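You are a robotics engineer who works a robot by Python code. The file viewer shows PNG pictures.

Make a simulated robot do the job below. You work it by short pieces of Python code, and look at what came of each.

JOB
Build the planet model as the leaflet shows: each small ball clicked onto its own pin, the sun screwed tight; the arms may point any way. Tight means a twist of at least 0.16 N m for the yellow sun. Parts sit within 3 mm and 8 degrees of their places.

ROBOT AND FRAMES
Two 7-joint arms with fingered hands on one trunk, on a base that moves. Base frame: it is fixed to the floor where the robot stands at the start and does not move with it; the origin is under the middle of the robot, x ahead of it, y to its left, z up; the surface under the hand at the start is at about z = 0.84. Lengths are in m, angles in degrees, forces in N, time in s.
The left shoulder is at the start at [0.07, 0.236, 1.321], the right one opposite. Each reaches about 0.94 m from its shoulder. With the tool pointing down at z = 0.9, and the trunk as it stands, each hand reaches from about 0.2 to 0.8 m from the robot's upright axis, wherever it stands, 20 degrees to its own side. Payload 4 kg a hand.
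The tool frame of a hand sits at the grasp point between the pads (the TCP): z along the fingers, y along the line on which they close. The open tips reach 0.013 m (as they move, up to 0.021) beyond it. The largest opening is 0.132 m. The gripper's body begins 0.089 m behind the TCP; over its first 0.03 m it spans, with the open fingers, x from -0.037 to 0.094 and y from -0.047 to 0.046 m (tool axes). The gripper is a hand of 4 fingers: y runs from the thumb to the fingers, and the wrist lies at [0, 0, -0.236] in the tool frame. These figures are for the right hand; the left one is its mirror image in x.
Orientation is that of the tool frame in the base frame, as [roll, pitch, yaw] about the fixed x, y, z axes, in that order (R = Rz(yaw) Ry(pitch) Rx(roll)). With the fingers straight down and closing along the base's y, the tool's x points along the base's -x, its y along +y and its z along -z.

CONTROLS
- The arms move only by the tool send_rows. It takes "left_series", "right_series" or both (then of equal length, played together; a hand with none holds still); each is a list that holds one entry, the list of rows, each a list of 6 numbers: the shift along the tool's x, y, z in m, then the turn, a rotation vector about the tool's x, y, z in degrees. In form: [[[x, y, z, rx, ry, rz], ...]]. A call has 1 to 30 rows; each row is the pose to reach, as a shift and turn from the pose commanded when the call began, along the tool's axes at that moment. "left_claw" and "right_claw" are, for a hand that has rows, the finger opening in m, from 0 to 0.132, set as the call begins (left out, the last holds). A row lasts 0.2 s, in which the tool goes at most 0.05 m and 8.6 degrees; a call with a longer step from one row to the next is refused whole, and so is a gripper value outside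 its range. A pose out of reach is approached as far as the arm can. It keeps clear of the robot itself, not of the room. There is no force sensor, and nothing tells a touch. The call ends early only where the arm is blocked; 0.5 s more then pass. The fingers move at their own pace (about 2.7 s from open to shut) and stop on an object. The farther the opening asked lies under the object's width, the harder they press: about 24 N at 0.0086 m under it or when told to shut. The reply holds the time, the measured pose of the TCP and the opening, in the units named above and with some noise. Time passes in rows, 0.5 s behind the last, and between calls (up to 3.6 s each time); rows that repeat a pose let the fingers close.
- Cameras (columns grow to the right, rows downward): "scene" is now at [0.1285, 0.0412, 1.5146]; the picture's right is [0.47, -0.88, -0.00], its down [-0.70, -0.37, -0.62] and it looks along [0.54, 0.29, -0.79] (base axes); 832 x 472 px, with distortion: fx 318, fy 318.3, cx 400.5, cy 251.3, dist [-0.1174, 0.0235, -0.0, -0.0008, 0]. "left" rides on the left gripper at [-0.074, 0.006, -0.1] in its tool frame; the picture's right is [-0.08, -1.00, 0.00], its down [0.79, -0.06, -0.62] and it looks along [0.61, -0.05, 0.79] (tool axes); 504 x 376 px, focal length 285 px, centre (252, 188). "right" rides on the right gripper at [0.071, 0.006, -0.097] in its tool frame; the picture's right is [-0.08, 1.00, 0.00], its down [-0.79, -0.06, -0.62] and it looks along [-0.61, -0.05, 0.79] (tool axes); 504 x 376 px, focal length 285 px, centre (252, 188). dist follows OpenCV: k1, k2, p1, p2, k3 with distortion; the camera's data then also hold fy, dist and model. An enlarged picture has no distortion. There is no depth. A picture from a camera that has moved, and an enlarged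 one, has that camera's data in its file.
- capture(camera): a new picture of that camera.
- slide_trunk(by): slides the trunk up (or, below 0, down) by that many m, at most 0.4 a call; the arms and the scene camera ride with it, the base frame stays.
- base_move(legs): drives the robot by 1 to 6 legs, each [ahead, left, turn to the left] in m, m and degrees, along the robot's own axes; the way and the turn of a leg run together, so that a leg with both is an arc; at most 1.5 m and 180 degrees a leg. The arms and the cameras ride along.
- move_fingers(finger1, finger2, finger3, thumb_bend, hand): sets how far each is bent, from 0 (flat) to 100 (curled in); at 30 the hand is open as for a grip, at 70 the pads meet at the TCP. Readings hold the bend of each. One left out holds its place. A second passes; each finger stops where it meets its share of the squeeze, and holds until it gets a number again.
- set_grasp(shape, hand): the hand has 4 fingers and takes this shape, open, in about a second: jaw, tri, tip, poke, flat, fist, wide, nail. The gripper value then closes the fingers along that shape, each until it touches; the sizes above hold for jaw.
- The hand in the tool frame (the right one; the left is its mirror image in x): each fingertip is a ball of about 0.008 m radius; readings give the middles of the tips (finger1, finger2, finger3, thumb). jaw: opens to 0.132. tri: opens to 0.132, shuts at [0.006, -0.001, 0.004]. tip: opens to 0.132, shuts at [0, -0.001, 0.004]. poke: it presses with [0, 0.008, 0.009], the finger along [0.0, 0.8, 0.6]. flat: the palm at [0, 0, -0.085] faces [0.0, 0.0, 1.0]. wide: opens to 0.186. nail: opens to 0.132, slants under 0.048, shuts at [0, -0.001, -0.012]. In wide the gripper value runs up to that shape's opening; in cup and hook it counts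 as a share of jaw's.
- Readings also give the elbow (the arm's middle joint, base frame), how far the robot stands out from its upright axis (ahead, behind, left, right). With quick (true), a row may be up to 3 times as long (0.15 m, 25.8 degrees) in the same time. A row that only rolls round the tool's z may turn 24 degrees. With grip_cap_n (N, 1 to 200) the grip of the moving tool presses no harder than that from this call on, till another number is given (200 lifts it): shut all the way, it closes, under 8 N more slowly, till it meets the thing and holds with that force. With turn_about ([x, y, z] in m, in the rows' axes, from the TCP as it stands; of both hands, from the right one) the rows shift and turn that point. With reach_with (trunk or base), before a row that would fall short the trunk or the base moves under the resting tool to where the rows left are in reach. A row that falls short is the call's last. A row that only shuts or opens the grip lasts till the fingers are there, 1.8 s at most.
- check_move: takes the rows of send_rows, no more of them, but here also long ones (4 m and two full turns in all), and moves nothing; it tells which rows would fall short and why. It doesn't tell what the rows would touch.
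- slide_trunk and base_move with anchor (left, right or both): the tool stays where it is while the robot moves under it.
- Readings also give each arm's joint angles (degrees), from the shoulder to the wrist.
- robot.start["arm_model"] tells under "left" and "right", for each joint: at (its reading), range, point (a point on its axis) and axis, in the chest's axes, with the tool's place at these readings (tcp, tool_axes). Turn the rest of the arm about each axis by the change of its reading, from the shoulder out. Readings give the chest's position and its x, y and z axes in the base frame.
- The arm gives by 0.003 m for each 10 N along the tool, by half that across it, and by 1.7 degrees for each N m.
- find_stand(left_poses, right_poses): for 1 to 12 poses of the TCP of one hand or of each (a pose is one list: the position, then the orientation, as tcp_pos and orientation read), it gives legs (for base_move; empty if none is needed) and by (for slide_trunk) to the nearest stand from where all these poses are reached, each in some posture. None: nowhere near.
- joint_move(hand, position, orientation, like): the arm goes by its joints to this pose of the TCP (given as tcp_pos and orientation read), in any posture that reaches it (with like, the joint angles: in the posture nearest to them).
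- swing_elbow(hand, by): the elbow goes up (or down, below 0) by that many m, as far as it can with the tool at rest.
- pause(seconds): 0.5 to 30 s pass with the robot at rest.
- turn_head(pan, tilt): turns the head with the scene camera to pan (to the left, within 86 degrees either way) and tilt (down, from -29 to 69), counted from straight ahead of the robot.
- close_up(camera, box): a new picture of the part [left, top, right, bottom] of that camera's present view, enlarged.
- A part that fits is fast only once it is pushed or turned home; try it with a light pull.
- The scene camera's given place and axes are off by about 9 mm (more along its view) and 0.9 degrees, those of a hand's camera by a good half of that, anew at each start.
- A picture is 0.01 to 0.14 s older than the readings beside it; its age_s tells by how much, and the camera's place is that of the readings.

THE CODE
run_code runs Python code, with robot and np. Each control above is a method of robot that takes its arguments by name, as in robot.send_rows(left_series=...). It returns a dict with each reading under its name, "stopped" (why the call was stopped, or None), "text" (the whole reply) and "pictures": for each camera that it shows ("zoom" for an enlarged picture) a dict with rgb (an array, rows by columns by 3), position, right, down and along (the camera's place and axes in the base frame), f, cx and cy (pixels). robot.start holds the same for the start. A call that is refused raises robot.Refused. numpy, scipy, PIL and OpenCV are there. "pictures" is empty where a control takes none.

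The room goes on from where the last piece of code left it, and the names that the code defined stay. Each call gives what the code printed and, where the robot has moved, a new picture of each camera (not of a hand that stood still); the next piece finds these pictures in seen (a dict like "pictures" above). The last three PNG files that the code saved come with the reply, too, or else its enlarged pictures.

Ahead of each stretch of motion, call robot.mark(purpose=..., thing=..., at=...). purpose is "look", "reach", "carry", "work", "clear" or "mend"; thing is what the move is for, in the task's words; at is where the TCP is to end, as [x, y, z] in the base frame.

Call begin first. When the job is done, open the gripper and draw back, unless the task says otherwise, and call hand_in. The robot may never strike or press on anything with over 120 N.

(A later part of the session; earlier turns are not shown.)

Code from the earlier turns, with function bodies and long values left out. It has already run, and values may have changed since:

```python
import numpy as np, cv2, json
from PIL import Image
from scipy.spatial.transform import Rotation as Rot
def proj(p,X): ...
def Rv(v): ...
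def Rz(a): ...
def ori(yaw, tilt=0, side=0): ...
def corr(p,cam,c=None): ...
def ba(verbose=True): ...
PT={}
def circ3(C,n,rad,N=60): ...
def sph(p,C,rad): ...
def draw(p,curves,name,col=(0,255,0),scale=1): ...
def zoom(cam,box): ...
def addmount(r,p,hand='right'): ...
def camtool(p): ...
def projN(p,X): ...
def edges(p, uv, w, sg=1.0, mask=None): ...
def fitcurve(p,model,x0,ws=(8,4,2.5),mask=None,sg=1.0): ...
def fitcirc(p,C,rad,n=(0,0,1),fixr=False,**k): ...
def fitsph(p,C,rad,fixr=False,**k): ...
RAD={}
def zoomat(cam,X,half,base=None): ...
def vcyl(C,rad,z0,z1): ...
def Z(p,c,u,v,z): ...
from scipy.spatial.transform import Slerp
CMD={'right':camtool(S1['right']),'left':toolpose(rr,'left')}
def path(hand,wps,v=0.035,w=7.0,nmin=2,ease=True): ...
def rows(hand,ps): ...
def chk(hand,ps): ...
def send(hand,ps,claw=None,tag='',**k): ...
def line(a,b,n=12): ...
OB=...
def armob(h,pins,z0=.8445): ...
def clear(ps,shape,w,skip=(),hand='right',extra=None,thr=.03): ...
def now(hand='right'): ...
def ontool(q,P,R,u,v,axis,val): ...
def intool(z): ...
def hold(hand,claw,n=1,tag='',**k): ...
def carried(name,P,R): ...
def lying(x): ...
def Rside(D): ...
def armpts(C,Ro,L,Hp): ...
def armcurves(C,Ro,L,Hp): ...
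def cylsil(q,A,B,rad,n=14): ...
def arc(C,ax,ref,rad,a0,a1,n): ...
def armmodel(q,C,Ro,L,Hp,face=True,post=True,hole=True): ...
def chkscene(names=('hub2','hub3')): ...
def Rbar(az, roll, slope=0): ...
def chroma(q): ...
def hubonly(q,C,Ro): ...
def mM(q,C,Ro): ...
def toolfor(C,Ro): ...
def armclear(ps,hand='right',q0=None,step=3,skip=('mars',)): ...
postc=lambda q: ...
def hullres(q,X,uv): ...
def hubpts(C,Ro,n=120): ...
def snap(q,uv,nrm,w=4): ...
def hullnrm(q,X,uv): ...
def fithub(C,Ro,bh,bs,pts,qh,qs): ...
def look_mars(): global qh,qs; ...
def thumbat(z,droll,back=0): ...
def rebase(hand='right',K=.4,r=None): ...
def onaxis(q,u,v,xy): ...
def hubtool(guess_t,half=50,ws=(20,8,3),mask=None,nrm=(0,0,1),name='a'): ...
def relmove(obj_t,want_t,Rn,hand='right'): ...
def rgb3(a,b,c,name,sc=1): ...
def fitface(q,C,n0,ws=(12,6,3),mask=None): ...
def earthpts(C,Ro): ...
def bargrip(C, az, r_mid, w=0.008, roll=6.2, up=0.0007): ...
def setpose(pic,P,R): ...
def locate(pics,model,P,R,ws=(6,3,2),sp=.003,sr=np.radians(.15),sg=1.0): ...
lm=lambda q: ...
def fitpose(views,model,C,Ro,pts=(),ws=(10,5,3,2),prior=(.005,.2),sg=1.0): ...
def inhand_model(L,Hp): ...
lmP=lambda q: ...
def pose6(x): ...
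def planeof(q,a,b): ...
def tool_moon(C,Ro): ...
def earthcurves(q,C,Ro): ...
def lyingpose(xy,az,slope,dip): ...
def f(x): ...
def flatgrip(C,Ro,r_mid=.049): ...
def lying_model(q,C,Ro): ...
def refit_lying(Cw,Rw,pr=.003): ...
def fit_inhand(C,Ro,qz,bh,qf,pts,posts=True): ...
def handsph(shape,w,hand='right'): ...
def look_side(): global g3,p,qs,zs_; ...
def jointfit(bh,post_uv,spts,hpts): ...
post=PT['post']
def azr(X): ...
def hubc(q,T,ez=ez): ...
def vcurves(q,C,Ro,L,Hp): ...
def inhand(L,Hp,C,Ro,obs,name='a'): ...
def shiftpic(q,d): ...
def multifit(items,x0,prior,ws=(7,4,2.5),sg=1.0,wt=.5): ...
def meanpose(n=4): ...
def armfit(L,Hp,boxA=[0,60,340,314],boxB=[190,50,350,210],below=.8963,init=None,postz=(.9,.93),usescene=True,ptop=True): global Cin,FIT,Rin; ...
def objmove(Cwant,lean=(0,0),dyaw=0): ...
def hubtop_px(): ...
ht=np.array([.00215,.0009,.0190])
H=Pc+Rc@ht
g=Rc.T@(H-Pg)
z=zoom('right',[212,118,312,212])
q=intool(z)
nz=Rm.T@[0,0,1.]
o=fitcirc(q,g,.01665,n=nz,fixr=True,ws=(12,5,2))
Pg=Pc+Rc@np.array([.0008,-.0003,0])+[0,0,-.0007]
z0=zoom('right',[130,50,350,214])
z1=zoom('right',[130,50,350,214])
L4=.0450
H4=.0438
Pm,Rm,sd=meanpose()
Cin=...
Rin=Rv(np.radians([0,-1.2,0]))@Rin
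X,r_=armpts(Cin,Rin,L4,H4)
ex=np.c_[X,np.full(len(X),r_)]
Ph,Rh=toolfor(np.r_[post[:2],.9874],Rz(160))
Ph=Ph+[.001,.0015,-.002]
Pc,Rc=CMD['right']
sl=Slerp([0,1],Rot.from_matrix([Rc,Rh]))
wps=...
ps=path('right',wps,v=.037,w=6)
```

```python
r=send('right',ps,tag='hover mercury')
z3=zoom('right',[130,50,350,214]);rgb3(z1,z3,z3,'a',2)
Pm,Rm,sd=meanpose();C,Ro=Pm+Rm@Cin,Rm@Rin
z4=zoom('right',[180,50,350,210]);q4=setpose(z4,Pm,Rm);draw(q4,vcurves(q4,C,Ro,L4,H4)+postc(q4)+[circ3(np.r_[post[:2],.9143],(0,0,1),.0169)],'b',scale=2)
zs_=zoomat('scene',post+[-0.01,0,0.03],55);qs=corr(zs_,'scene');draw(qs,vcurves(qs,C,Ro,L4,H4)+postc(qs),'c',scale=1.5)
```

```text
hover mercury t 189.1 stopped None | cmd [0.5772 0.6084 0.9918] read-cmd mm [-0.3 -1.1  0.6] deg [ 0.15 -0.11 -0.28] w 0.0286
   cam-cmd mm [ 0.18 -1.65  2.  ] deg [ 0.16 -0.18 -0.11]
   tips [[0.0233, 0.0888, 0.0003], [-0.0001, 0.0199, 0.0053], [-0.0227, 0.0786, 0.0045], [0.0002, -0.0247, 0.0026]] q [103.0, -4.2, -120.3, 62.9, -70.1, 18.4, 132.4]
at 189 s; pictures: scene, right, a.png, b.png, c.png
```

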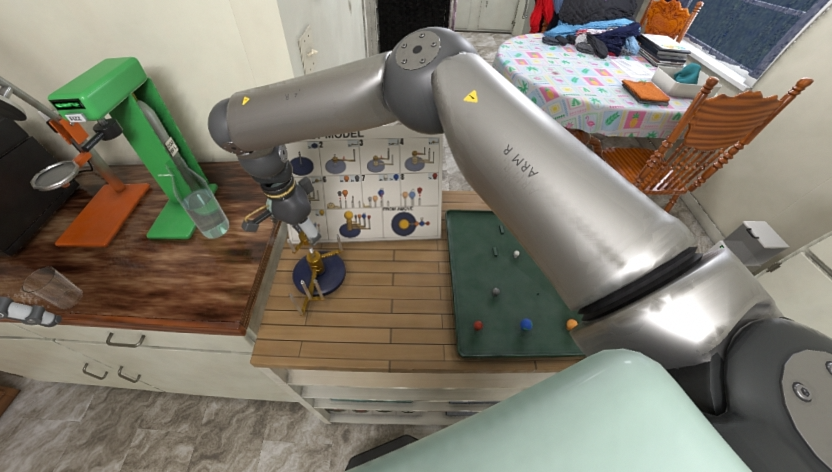

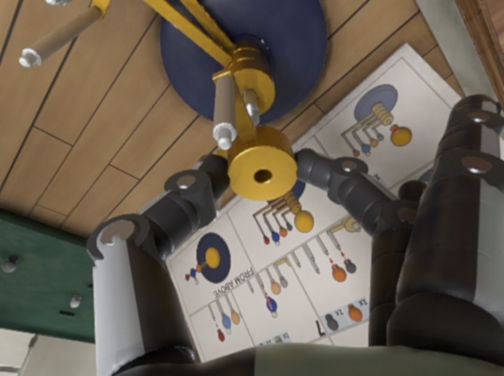

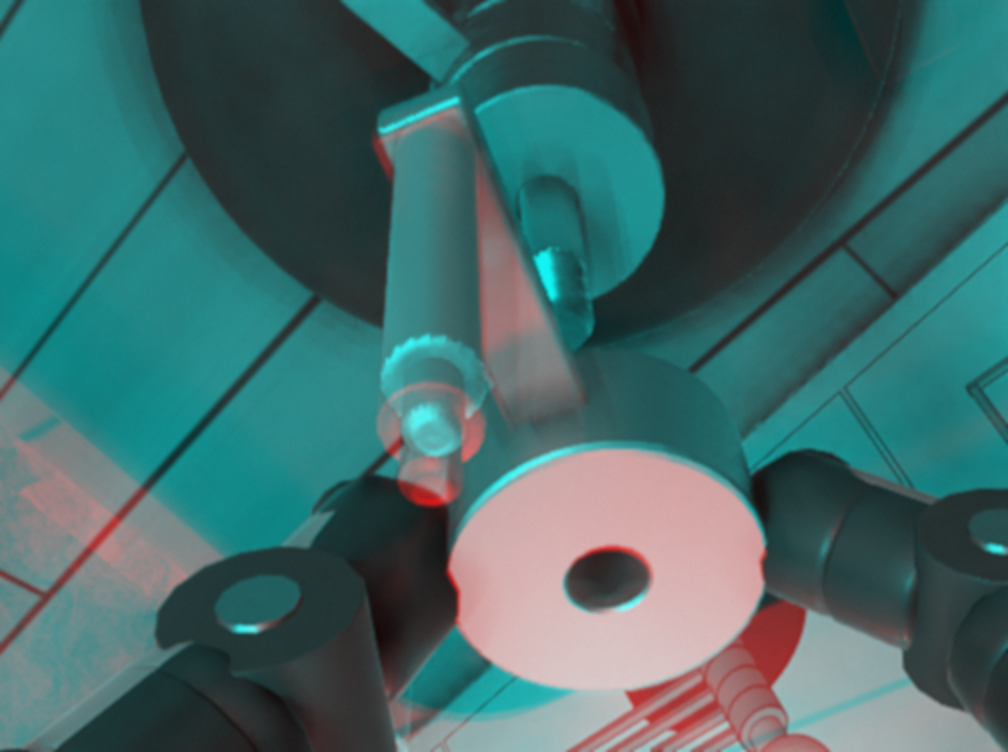

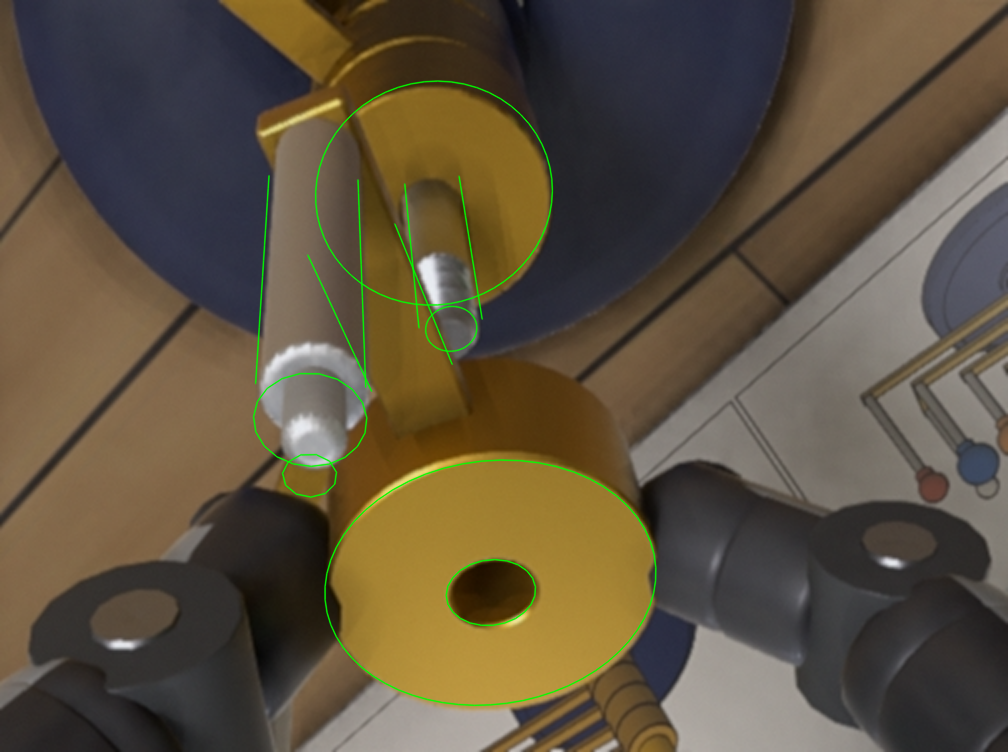

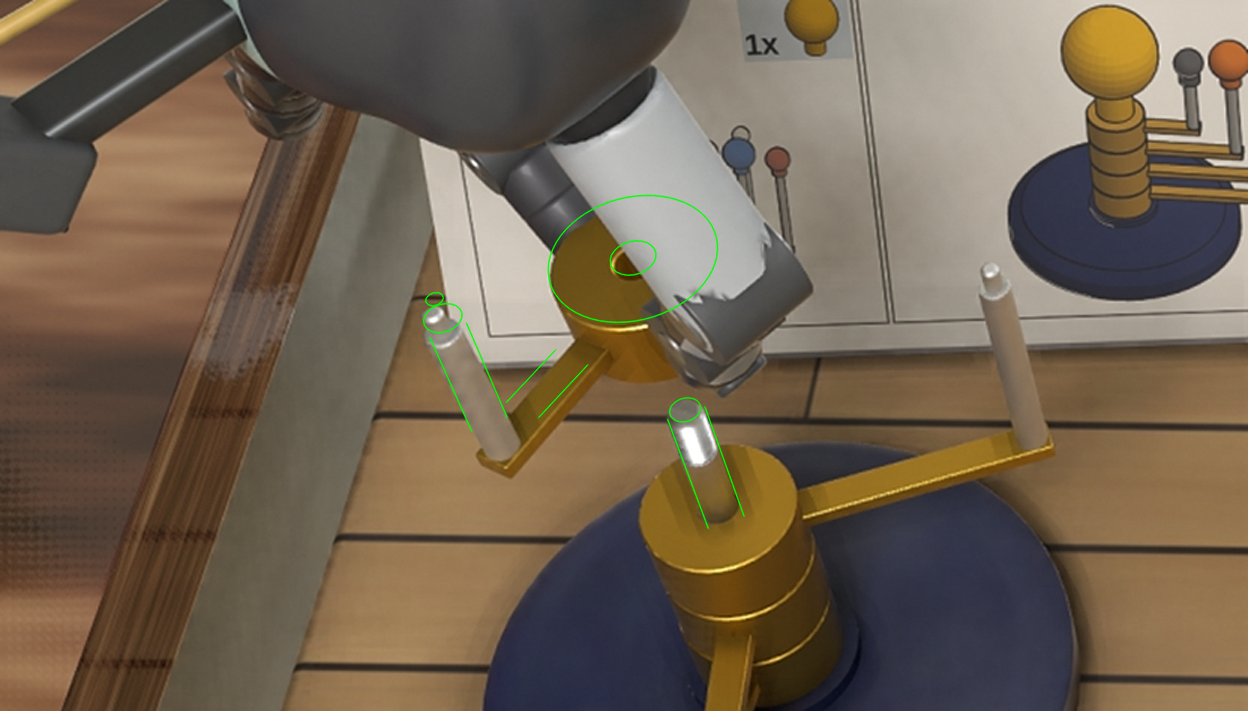

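```python
init=inhand(L4,H4,Cin,Rin,[(intool(z3),'hub',608/2,578/2),(intool(z3),'top',433/2,434/2),(intool(z3),'sh',434/2,381/2),(intool(z3),'foot',436/2,146/2)])
armfit(L4,H4,boxA=[130,50,350,214],boxB=[180,50,350,210],below=.9143,init=init,postz=(.918,.946))
```

```text
res [ 0.   0.   0.1 -0.8 -0.1  1.   0.  -0.2 -0.   0.1 -0. ]
meas-cmd [ 0.08 -1.55  1.72] [0.21 0.2  0.55]
n 380 in1px 321 med 0.26 sd [0.27 0.18 0.48 0.28 0.09 0.37 3.68 2.96 3.17 0.29 0.2  0.39 0.07 0.15 0.1 ]
tool-meas [-0.02  0.52 -1.93] scene shift [ 0.32 -0.12  0.21] dr [0.02 0.06 0.36] Cin [ 0.31 -1.28  7.13]
hub centre - post [ 2.39 -0.03 35.99] bottom - post [ 2.71 -0.27 27.  ] lean deg [-2.05  1.49] dir 160.1
at 189 s; pictures: a.png, b.png, c.png
```

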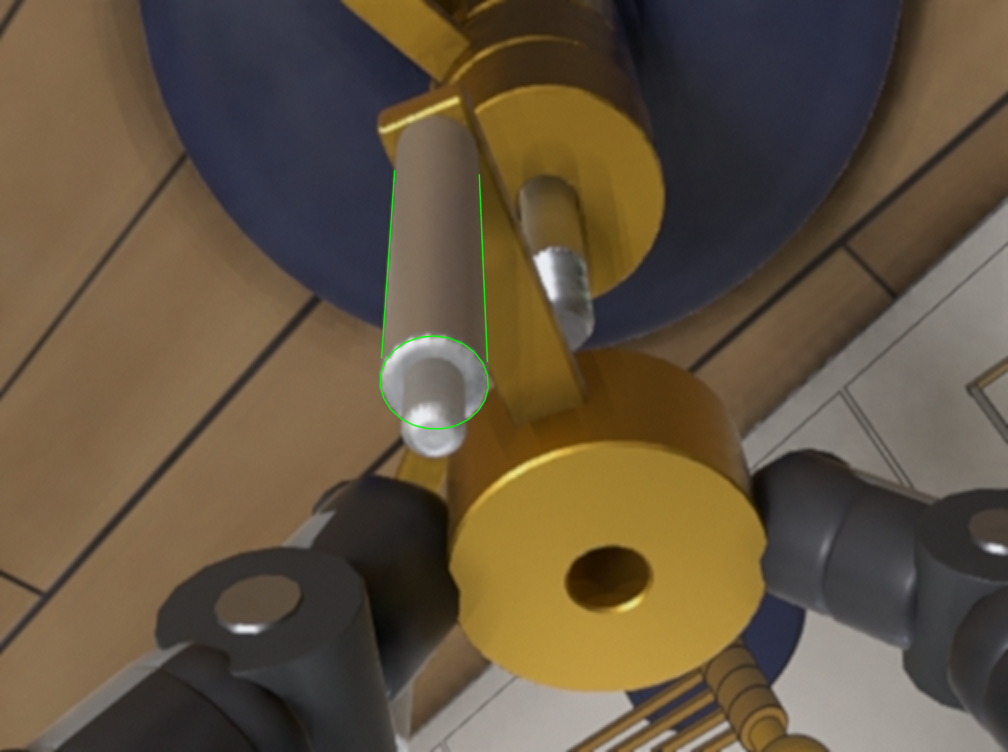

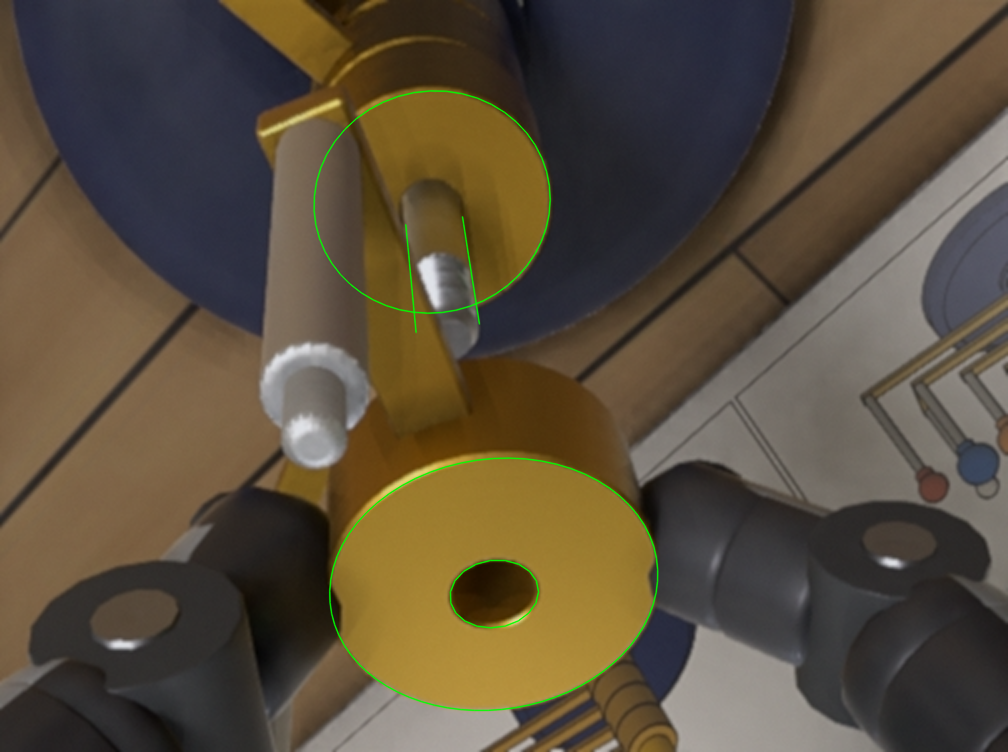

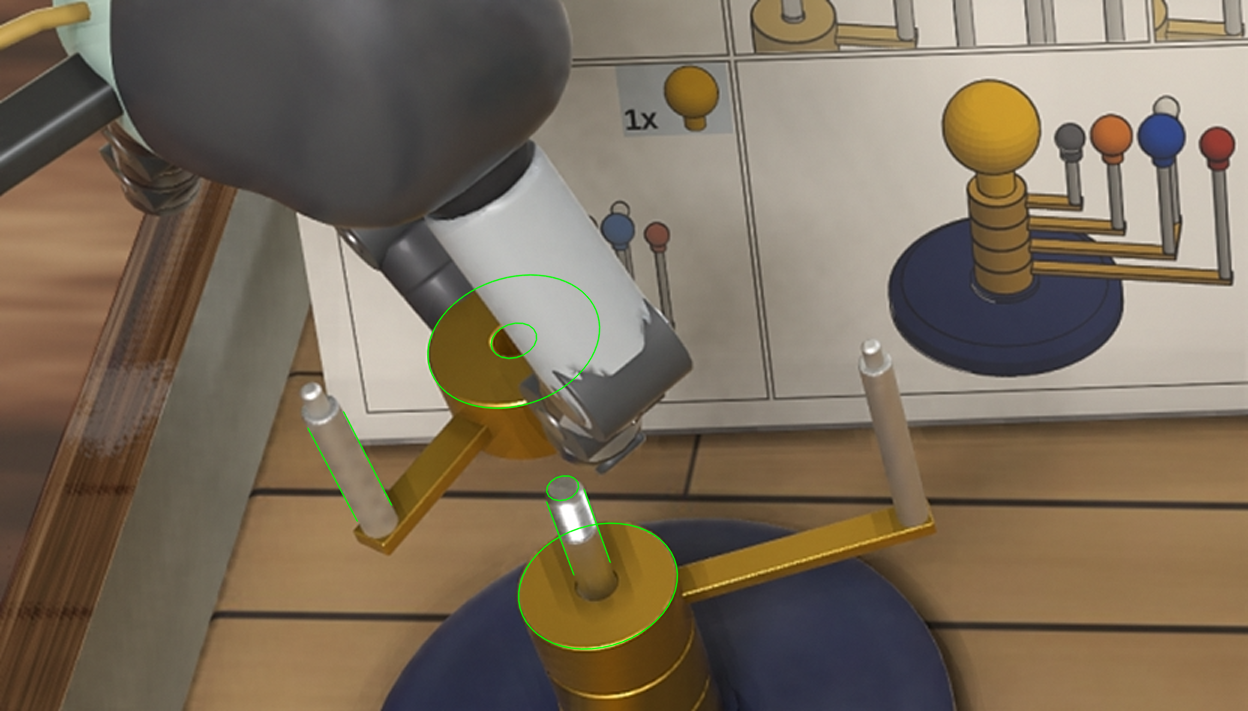

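```python
Pn,Rn=objmove(post+[0,0,.009+.0035],lean=(.8,-.6))
r=send('right',path('right',[(Pn+[0,0,.008],Rn),(Pn,Rn)],v=.008),tag='align mercury')
Rin=Rv(np.radians([0,-.6,0]))@Rin
armfit(L4,H4,boxA=[130,50,350,214],boxB=[180,50,350,210],below=.9143,postz=(.918,.928),ptop=False)
```

```text
align mercury t 190.2 stopped None | cmd [0.5752 0.6082 0.9683] read-cmd mm [-1.5 -1.6  3.7] deg [ 0.13 -0.01 -0.19] w 0.0286
   cam-cmd mm [-0.96 -1.22  1.52] deg [ 0.12 -0.03 -0.06]
   tips [[0.0233, 0.0888, 0.0003], [-0.0001, 0.0199, 0.0053], [-0.0227, 0.0786, 0.0045], [0.0002, -0.0247, 0.0026]] q [100.3, -1.9, -119.4, 63.3, -67.4, 17.8, 131.8]
meas-cmd [-1.07 -1.3   1.95] [0.22 0.16 0.87]
n 361 in1px 304 med 0.23 sd [0.29 0.18 0.5  0.28 0.09 0.37 3.61 2.96 3.17 0.29 0.2  0.4  0.07 0.14 0.1 ]
tool-meas [-0.43 -1.01 -0.5 ] scene shift [ 0.37 -0.25  0.14] dr [ 0.02 -0.14  0.33] Cin [ 0.13 -1.29  7.38]
hub centre - post [-1.41 -1.4  13.94] bottom - post [-1.5  -1.35  4.94] lean deg [ 0.57 -0.31] dir 160.2
at 190 s; pictures: scene, right, a.png, b.png, c.png
```

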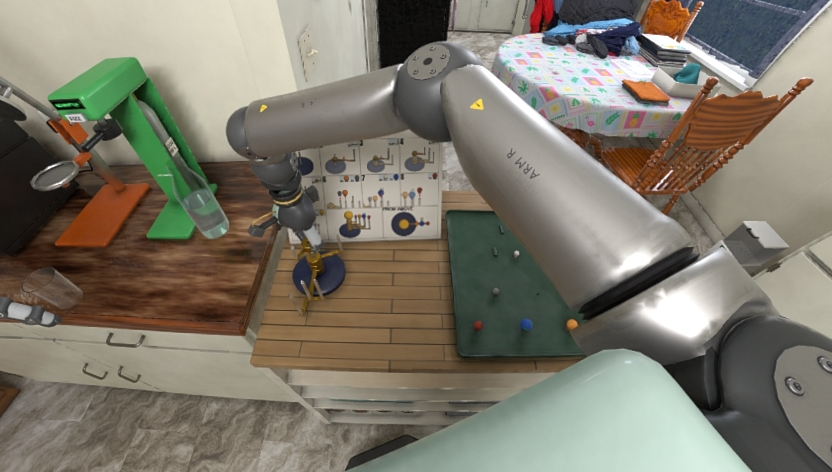

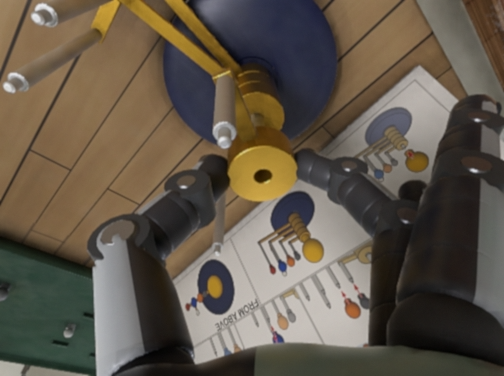

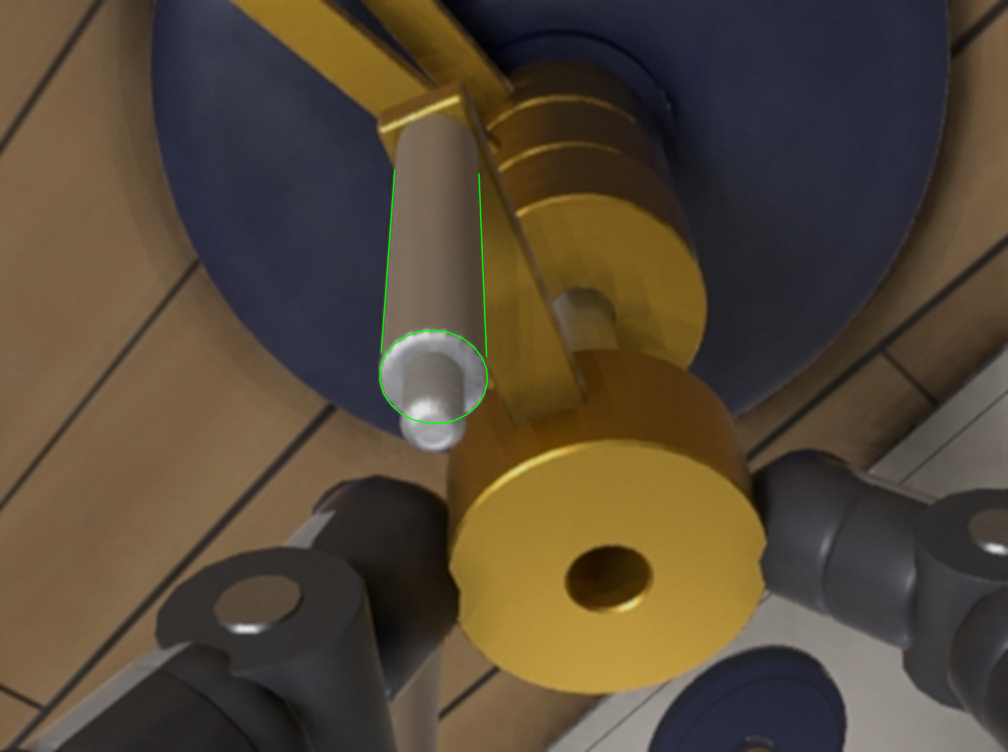

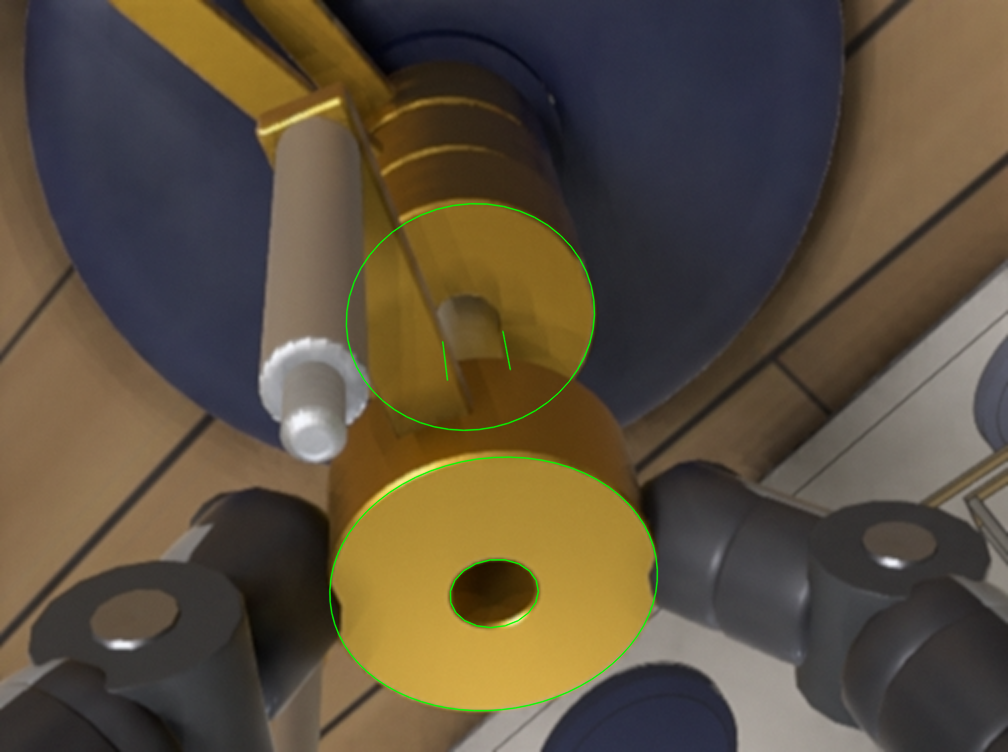

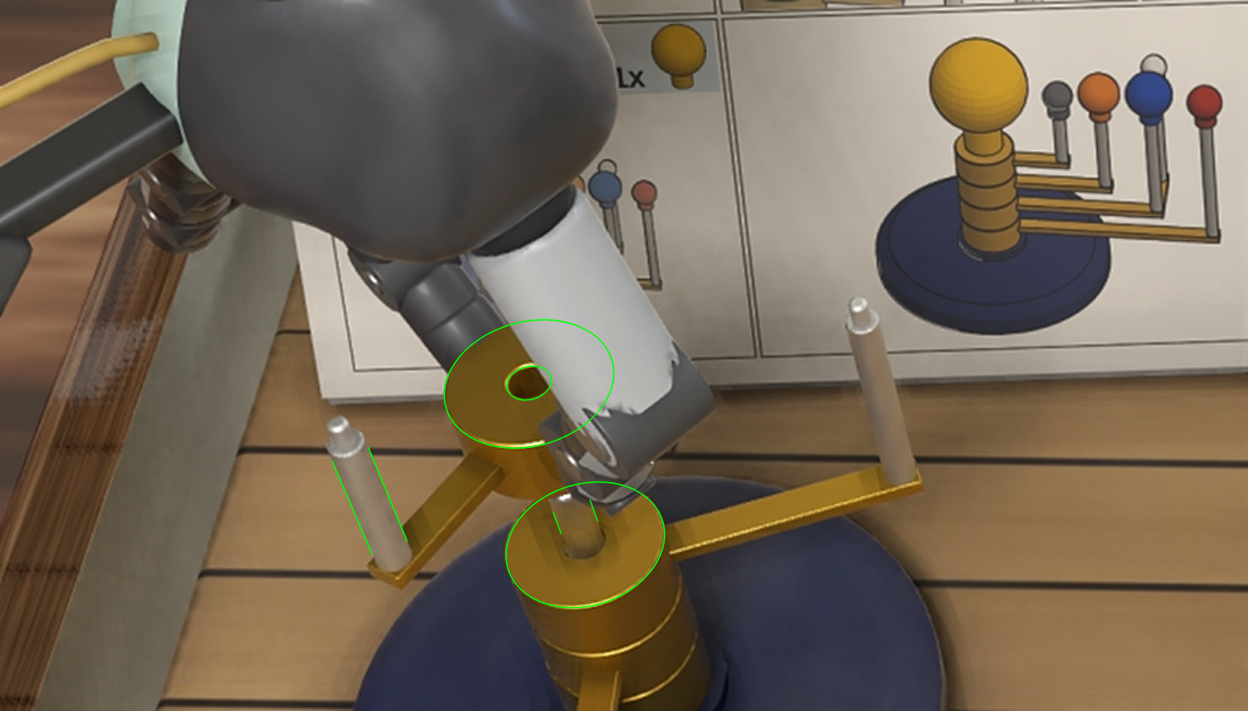

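```python
Pc,Rc=CMD['right']
r=send('right',[(Pc+[.0012,.0011,-.0012],Rc),(Pc+[.0012,.0011,-.003],Rc)],tag='trim mercury')
armfit(L4,H4,boxA=[130,50,350,214],boxB=[180,50,350,210],below=.9143,postz=(.918,.926),ptop=False)
off=FIT['C']-FIT['Ro'][:,2]*.009-post
if np.linalg.norm(off[:2])<.0013:
    Pc,Rc=CMD['right'];d=-off*[.6,.6,0];z3=zoom('right',[130,50,350,214])
    r=send('right',[(Pc+d+[0,0,-z],Rc) for z in(.0008,.0025,.005,.008,.0115)],tag='thread mercury')
    z4=zoom('right',[130,50,350,214])
    armfit(L4,H4,boxA=[130,50,350,214],boxB=[180,50,350,210],below=.9143,postz=(.918,.922),ptop=False);rgb3(z3,z4,z4,'a',2)
```

```text
trim mercury t 191.0 stopped None | cmd [0.5764 0.6093 0.9653] read-cmd mm [-0.4 -2.   2.6] deg [ 0.15 -0.15 -0.08] w 0.0286
   cam-cmd mm [-0.82 -1.91  1.37] deg [-0.02  0.02 -0.03]
   tips [[0.0233, 0.0888, 0.0003], [-0.0001, 0.0199, 0.0053], [-0.0227, 0.0786, 0.0045], [0.0002, -0.0247, 0.0026]] q [99.9, -2.2, -119.7, 62.5, -67.2, 17.9, 131.4]
meas-cmd [-0.74 -1.93  1.62] [0.16 0.05 0.49]
n 347 in1px 293 med 0.22 sd [0.32 0.2  0.52 0.29 0.09 0.38 3.64 2.96 3.2  0.29 0.2  0.4  0.07 0.16 0.1 ]
tool-meas [-0.72 -0.35 -0.81] scene shift [ 0.39 -0.23  0.16] dr [ 0.03 -0.03  0.34] Cin [ 0.11 -1.29  7.4 ]
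hub centre - post [-0.15 -0.29 10.26] bottom - post [-0.25 -0.25  1.26] lean deg [ 0.59 -0.24] dir 160.3
thread mercury t 192.4 stopped None | cmd [0.5766 0.6095 0.9538] read-cmd mm [-0.3 -1.6  1.7] deg [ 0.04  0.05 -0.19] w 0.0286
   cam-cmd mm [-1.98 -1.77  0.92] deg [ 0.13 -0.05 -0.17]
   tips [[0.0233, 0.0888, 0.0003], [-0.0001, 0.0199, 0.0053], [-0.0227, 0.0786, 0.0045], [0.0002, -0.0247, 0.0026]] q [98.7, -2.5, -120.0, 61.8, -66.7, 17.2, 131.3]
meas-cmd [-1.63 -1.73  1.07] [0.69 0.08 0.31]
n 315 in1px 265 med 0.28 sd [0.31 0.18 0.51 0.29 0.09 0.38 3.74 3.03 3.26 0.3  0.23 0.4  0.07 0.17 0.12]
tool-meas [ 1.11  0.09 -0.49] scene shift [ 0.56 -0.23  0.26] dr [0.03 0.25 0.22] Cin [ 0.18 -1.31  7.31]
hub centre - post [ 0.86  0.54 -1.38] bottom - post [  0.87   0.54 -10.38] lean deg [-0.03  0.01] dir 160.0
at 192 s; pictures: scene, right, b.png, c.png, a.png
```

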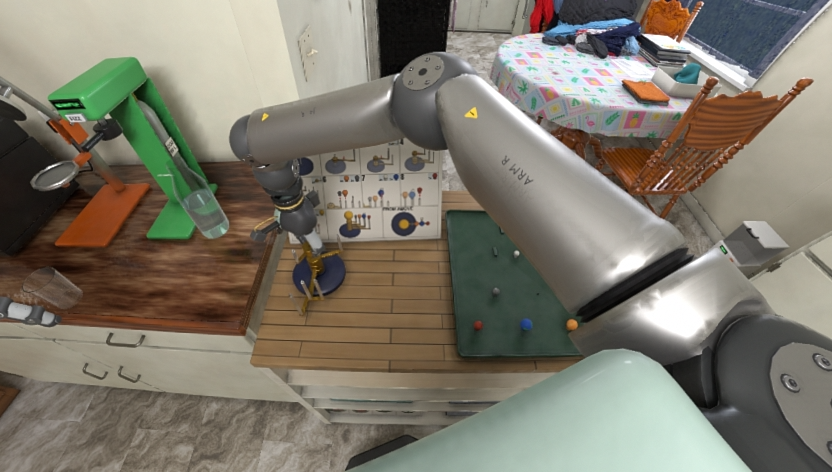

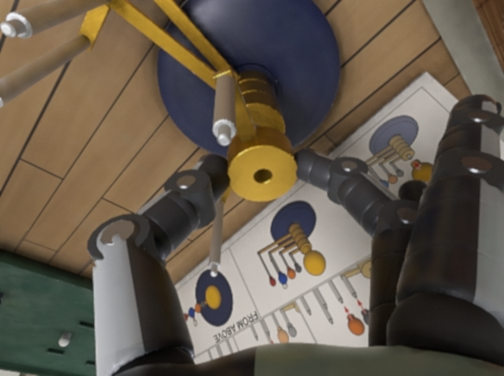

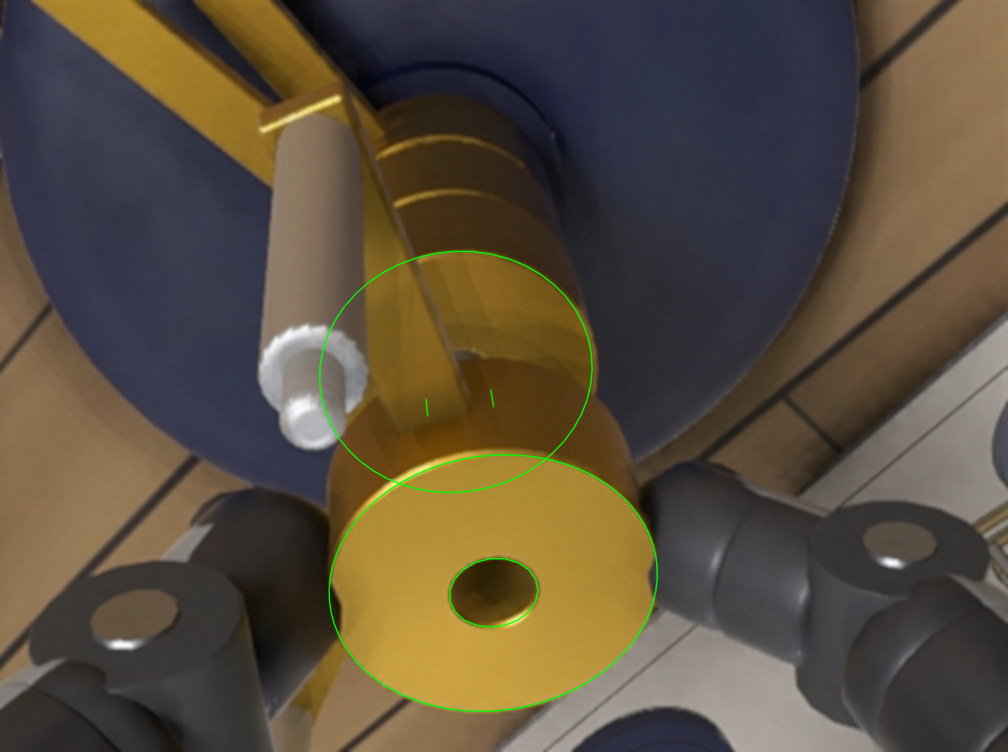

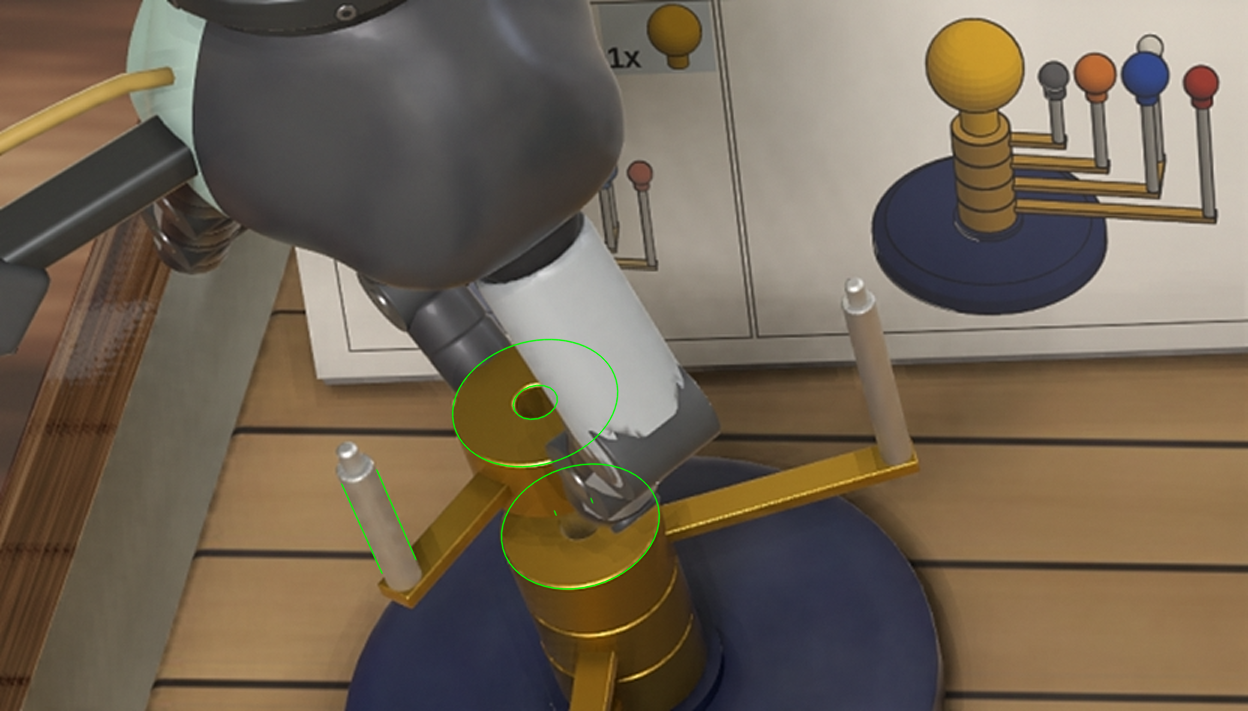

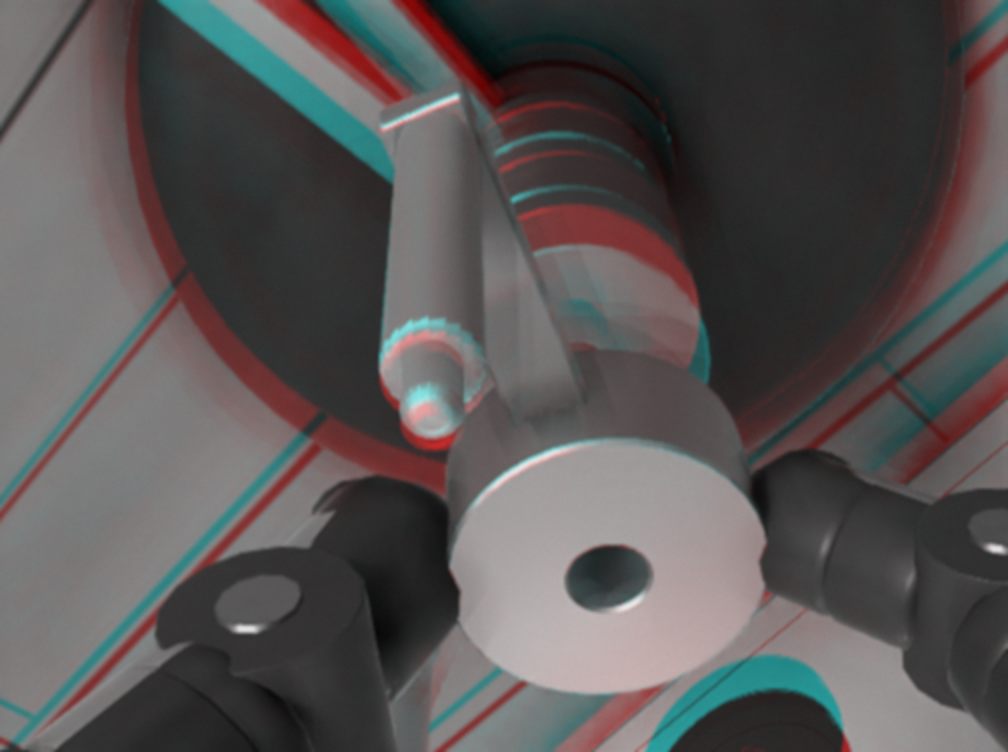

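```python
Pc,Rc=CMD['right'];h0=hubtop_px()
robot.mark(purpose='carry',thing='Mercury arm down the post',at=np.round(Pc-[0,0,.0235],3).tolist())
r=send('right',path('right',[(Pc+[-.0003,-.0002,-.0235],Rc)],v=.005),tag='seat mercury')
h2=hubtop_px();print(h2[:2],np.round((h2[0]-h0[0])*1e3,2))
z=zoom('right',[180,50,350,210]);Image.fromarray(z['rgb']).resize((1008,752)).save('b.png')
zs_=zoomat('scene',post+[-0.01,0,-0.01],55);qs=corr(zs_,'scene');draw(qs,postc(qs)+[circ3(np.r_[post[:2],.9323],(0,0,1),.0169)],'c',scale=1.5)
```

```text
seat mercury t 193.9 stopped None | cmd [0.5763 0.6093 0.9303] read-cmd mm [-0.4 -2.5  3.9] deg [ 0.13 -0.01 -0.19] w 0.0276
   cam-cmd mm [-1.14 -2.22  2.77] deg [ 0.04 -0.02 -0.08]
   tips [[0.0233, 0.0888, 0.0003], [0.0006, 0.0208, 0.0058], [-0.0227, 0.0786, 0.0045], [0.0002, -0.0242, 0.0041]] q [96.0, -2.9, -120.7, 60.3, -65.2, 15.7, 130.8]
(array([ 0.0006, -0.0003, -0.0026]), (48, 90, 0.35)) [ 1.36  0.59 -1.47]
at 194 s; pictures: scene, right, b.png, c.png
```

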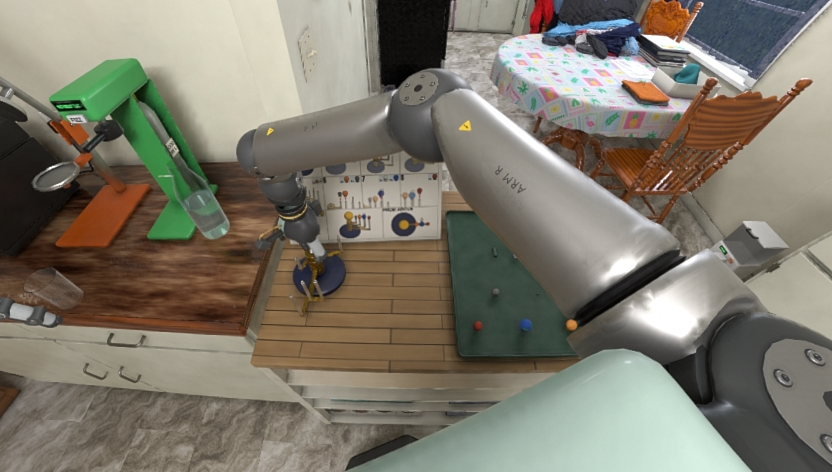

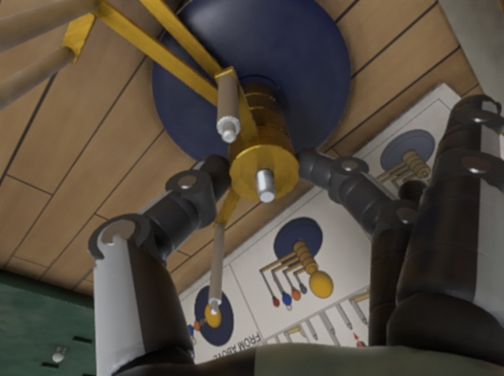

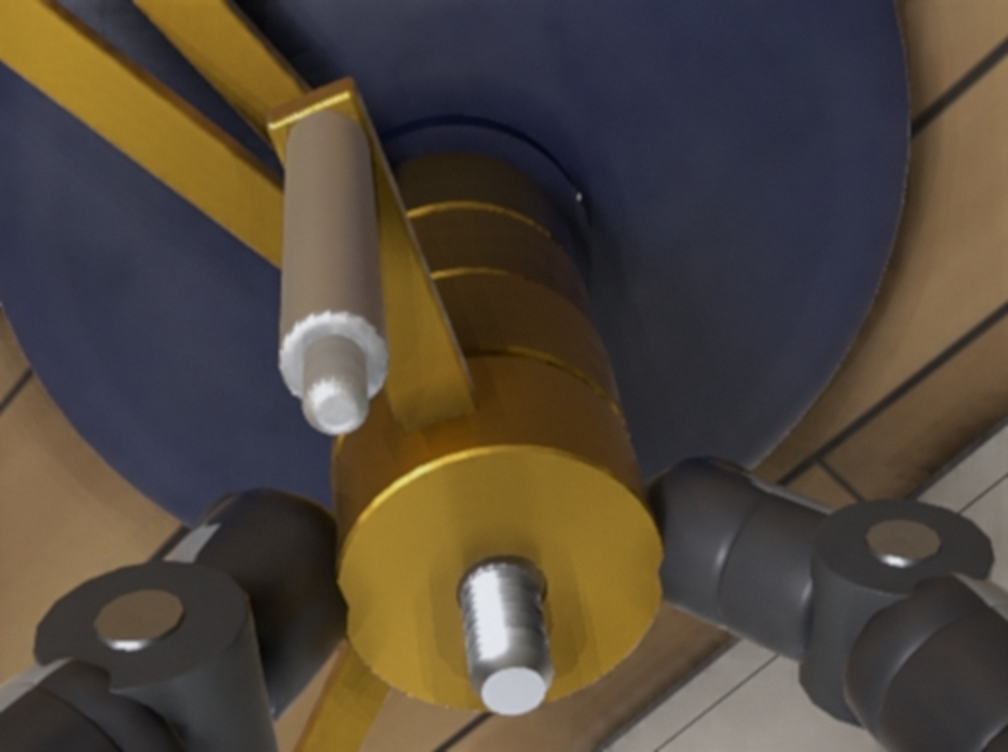

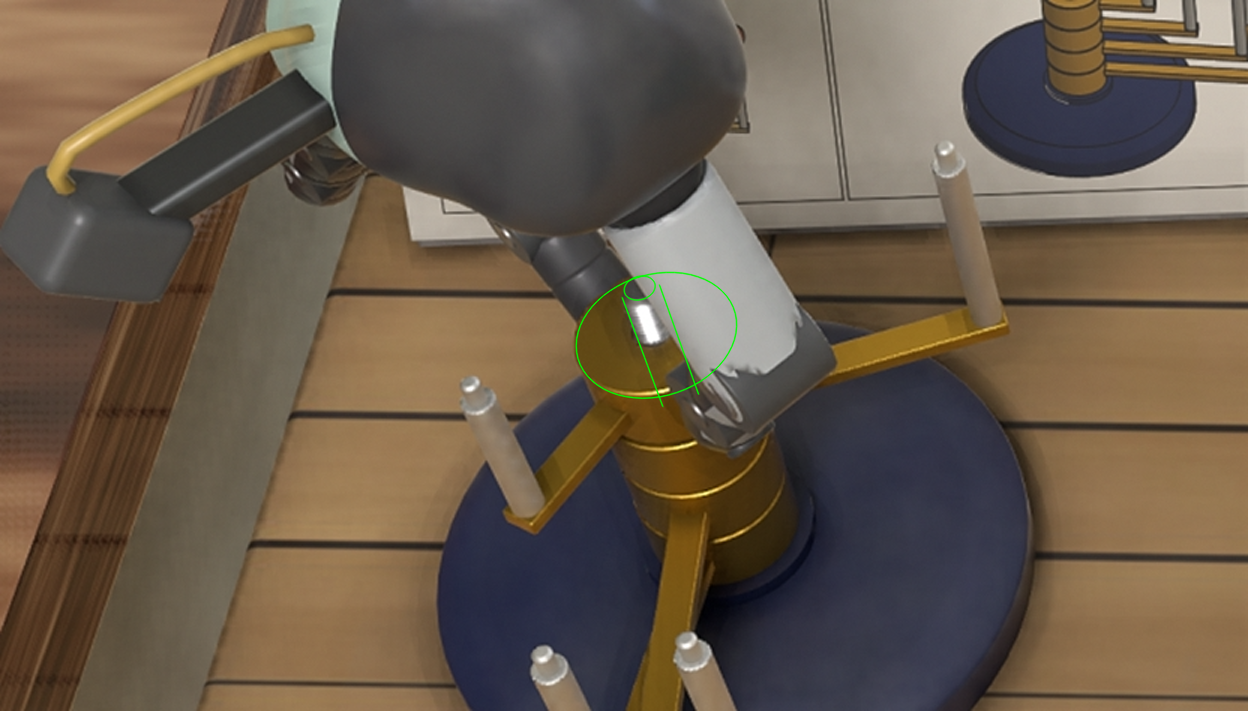

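```python
OB['merc']=armpts(np.r_[post[:2],.9233],Rz(160),L4,H4)
Pc,Rc=CMD['right'];Rg=ori(-17);G=PT['grey']+[-.001,.001,0]
sl=Slerp([0,1],Rot.from_matrix([Rc,Rg]))
wps=[(Pc+[0,0,.025],Rc),(Pc+[0,-.008,.068],Rc),(np.array([.565,.50,1.015]),sl(.3).as_matrix()),(np.array([.572,.28,.965]),sl(.85).as_matrix()),(G+[0,.015,.055],Rg),(G+[.001,.002,.034],Rg)]
ps=path('right',wps,v=.045,w=7.5);ps=[(Pc,Rc)]*3+ps;print(len(ps))
clear(ps,'tip',.041,thr=.03);c=chk('right',ps)
clear([(G+[0,0,.0043],Rg)],'tip',.026,thr=.04,skip=('grey',))
if 'every row' in c['text'] and len(ps)<=30:
    robot.mark(purpose='reach',thing='grey ball',at=np.round(G+[0,0,.004],3).tolist())
    r=send('right',ps,claw=.041,tag='to grey')
    Pm,Rm,sd=meanpose();g=Rm.T@(G-Pm);print('expected',g*1e3)
    p=robot.capture(camera='right')['pictures']['right'];u,v=proj(intool(p),g);z=zoom('right',[u-42,v-38,u+42,v+25]);q=intool(z)
    o=fitsph(q,g,RAD['grey'],fixr=True,ws=(25,10,4,2));print(o);draw(q,[sph(q,o[0],o[1])],'a',scale=2)
    zs_=zoomat('scene',post+[-.04,-.01,0.0],60);qs=corr(zs_,'scene');draw(qs,postc(qs)+[circ3(np.r_[post[:2],.9323],(0,0,1),.0169)],'c',scale=1.5)
    zl=zoom('scene',[275,125,445,245]);Image.fromarray(zl['rgb']).resize((1500,int(1500*zl['rgb'].shape[0]/zl['rgb'].shape[1]))).save('b.png')
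```

```text
19
clearances {'earth': (0.0214, 2.0, (0.0, -0.03, 0.004)), 'venus': (0.006, 0.0, (0.0, -0.03, 0.004)), 'merc': (-0.0, 2.5, (0.0, -0.03, 0.004)), 'post': (0.0134, 3.0, (0.0, -0.03, 0.004)), 'grey': (0.0229, 18.0, (0.0, -0.03, 0.004))}
19 rows: every row is in reach
right fingertips at the last pose, as now bent (base frame): [[0.575, 0.252, 0.896], [0.578, 0.181, 0.89], [0.617, 0.229, 0.892], [0.565, 0.138, 0.893]]
clearances {'rim': (0.0102, 0.0, (0.023, 0.103, -0.011))}
to grey t 199.9 stopped None | cmd [0.573  0.1622 0.8943] read-cmd mm [-1.5 -0.5  1. ] deg [ 0.32  0.01 -0.  ] w 0.0424
   cam-cmd mm [-1.75 -1.8   2.47] deg [ 0.31  0.05 -0.06]
   tips [[0.0228, 0.1026, -0.0124], [0.001, 0.0289, 0.0053], [-0.0227, 0.1027, -0.012], [0.0003, -0.0298, 0.0029]] q [102.6, 71.2, -127.2, 116.3, -65.0, -7.2, 89.0]
expected [-0.8859 -0.4216 36.1701]
(array([-0.0002, -0.0015,  0.0338]), np.float64(0.008375394387842159), (49, 60, 0.12))
at 200 s; pictures: scene, right, a.png, c.png, b.png
```

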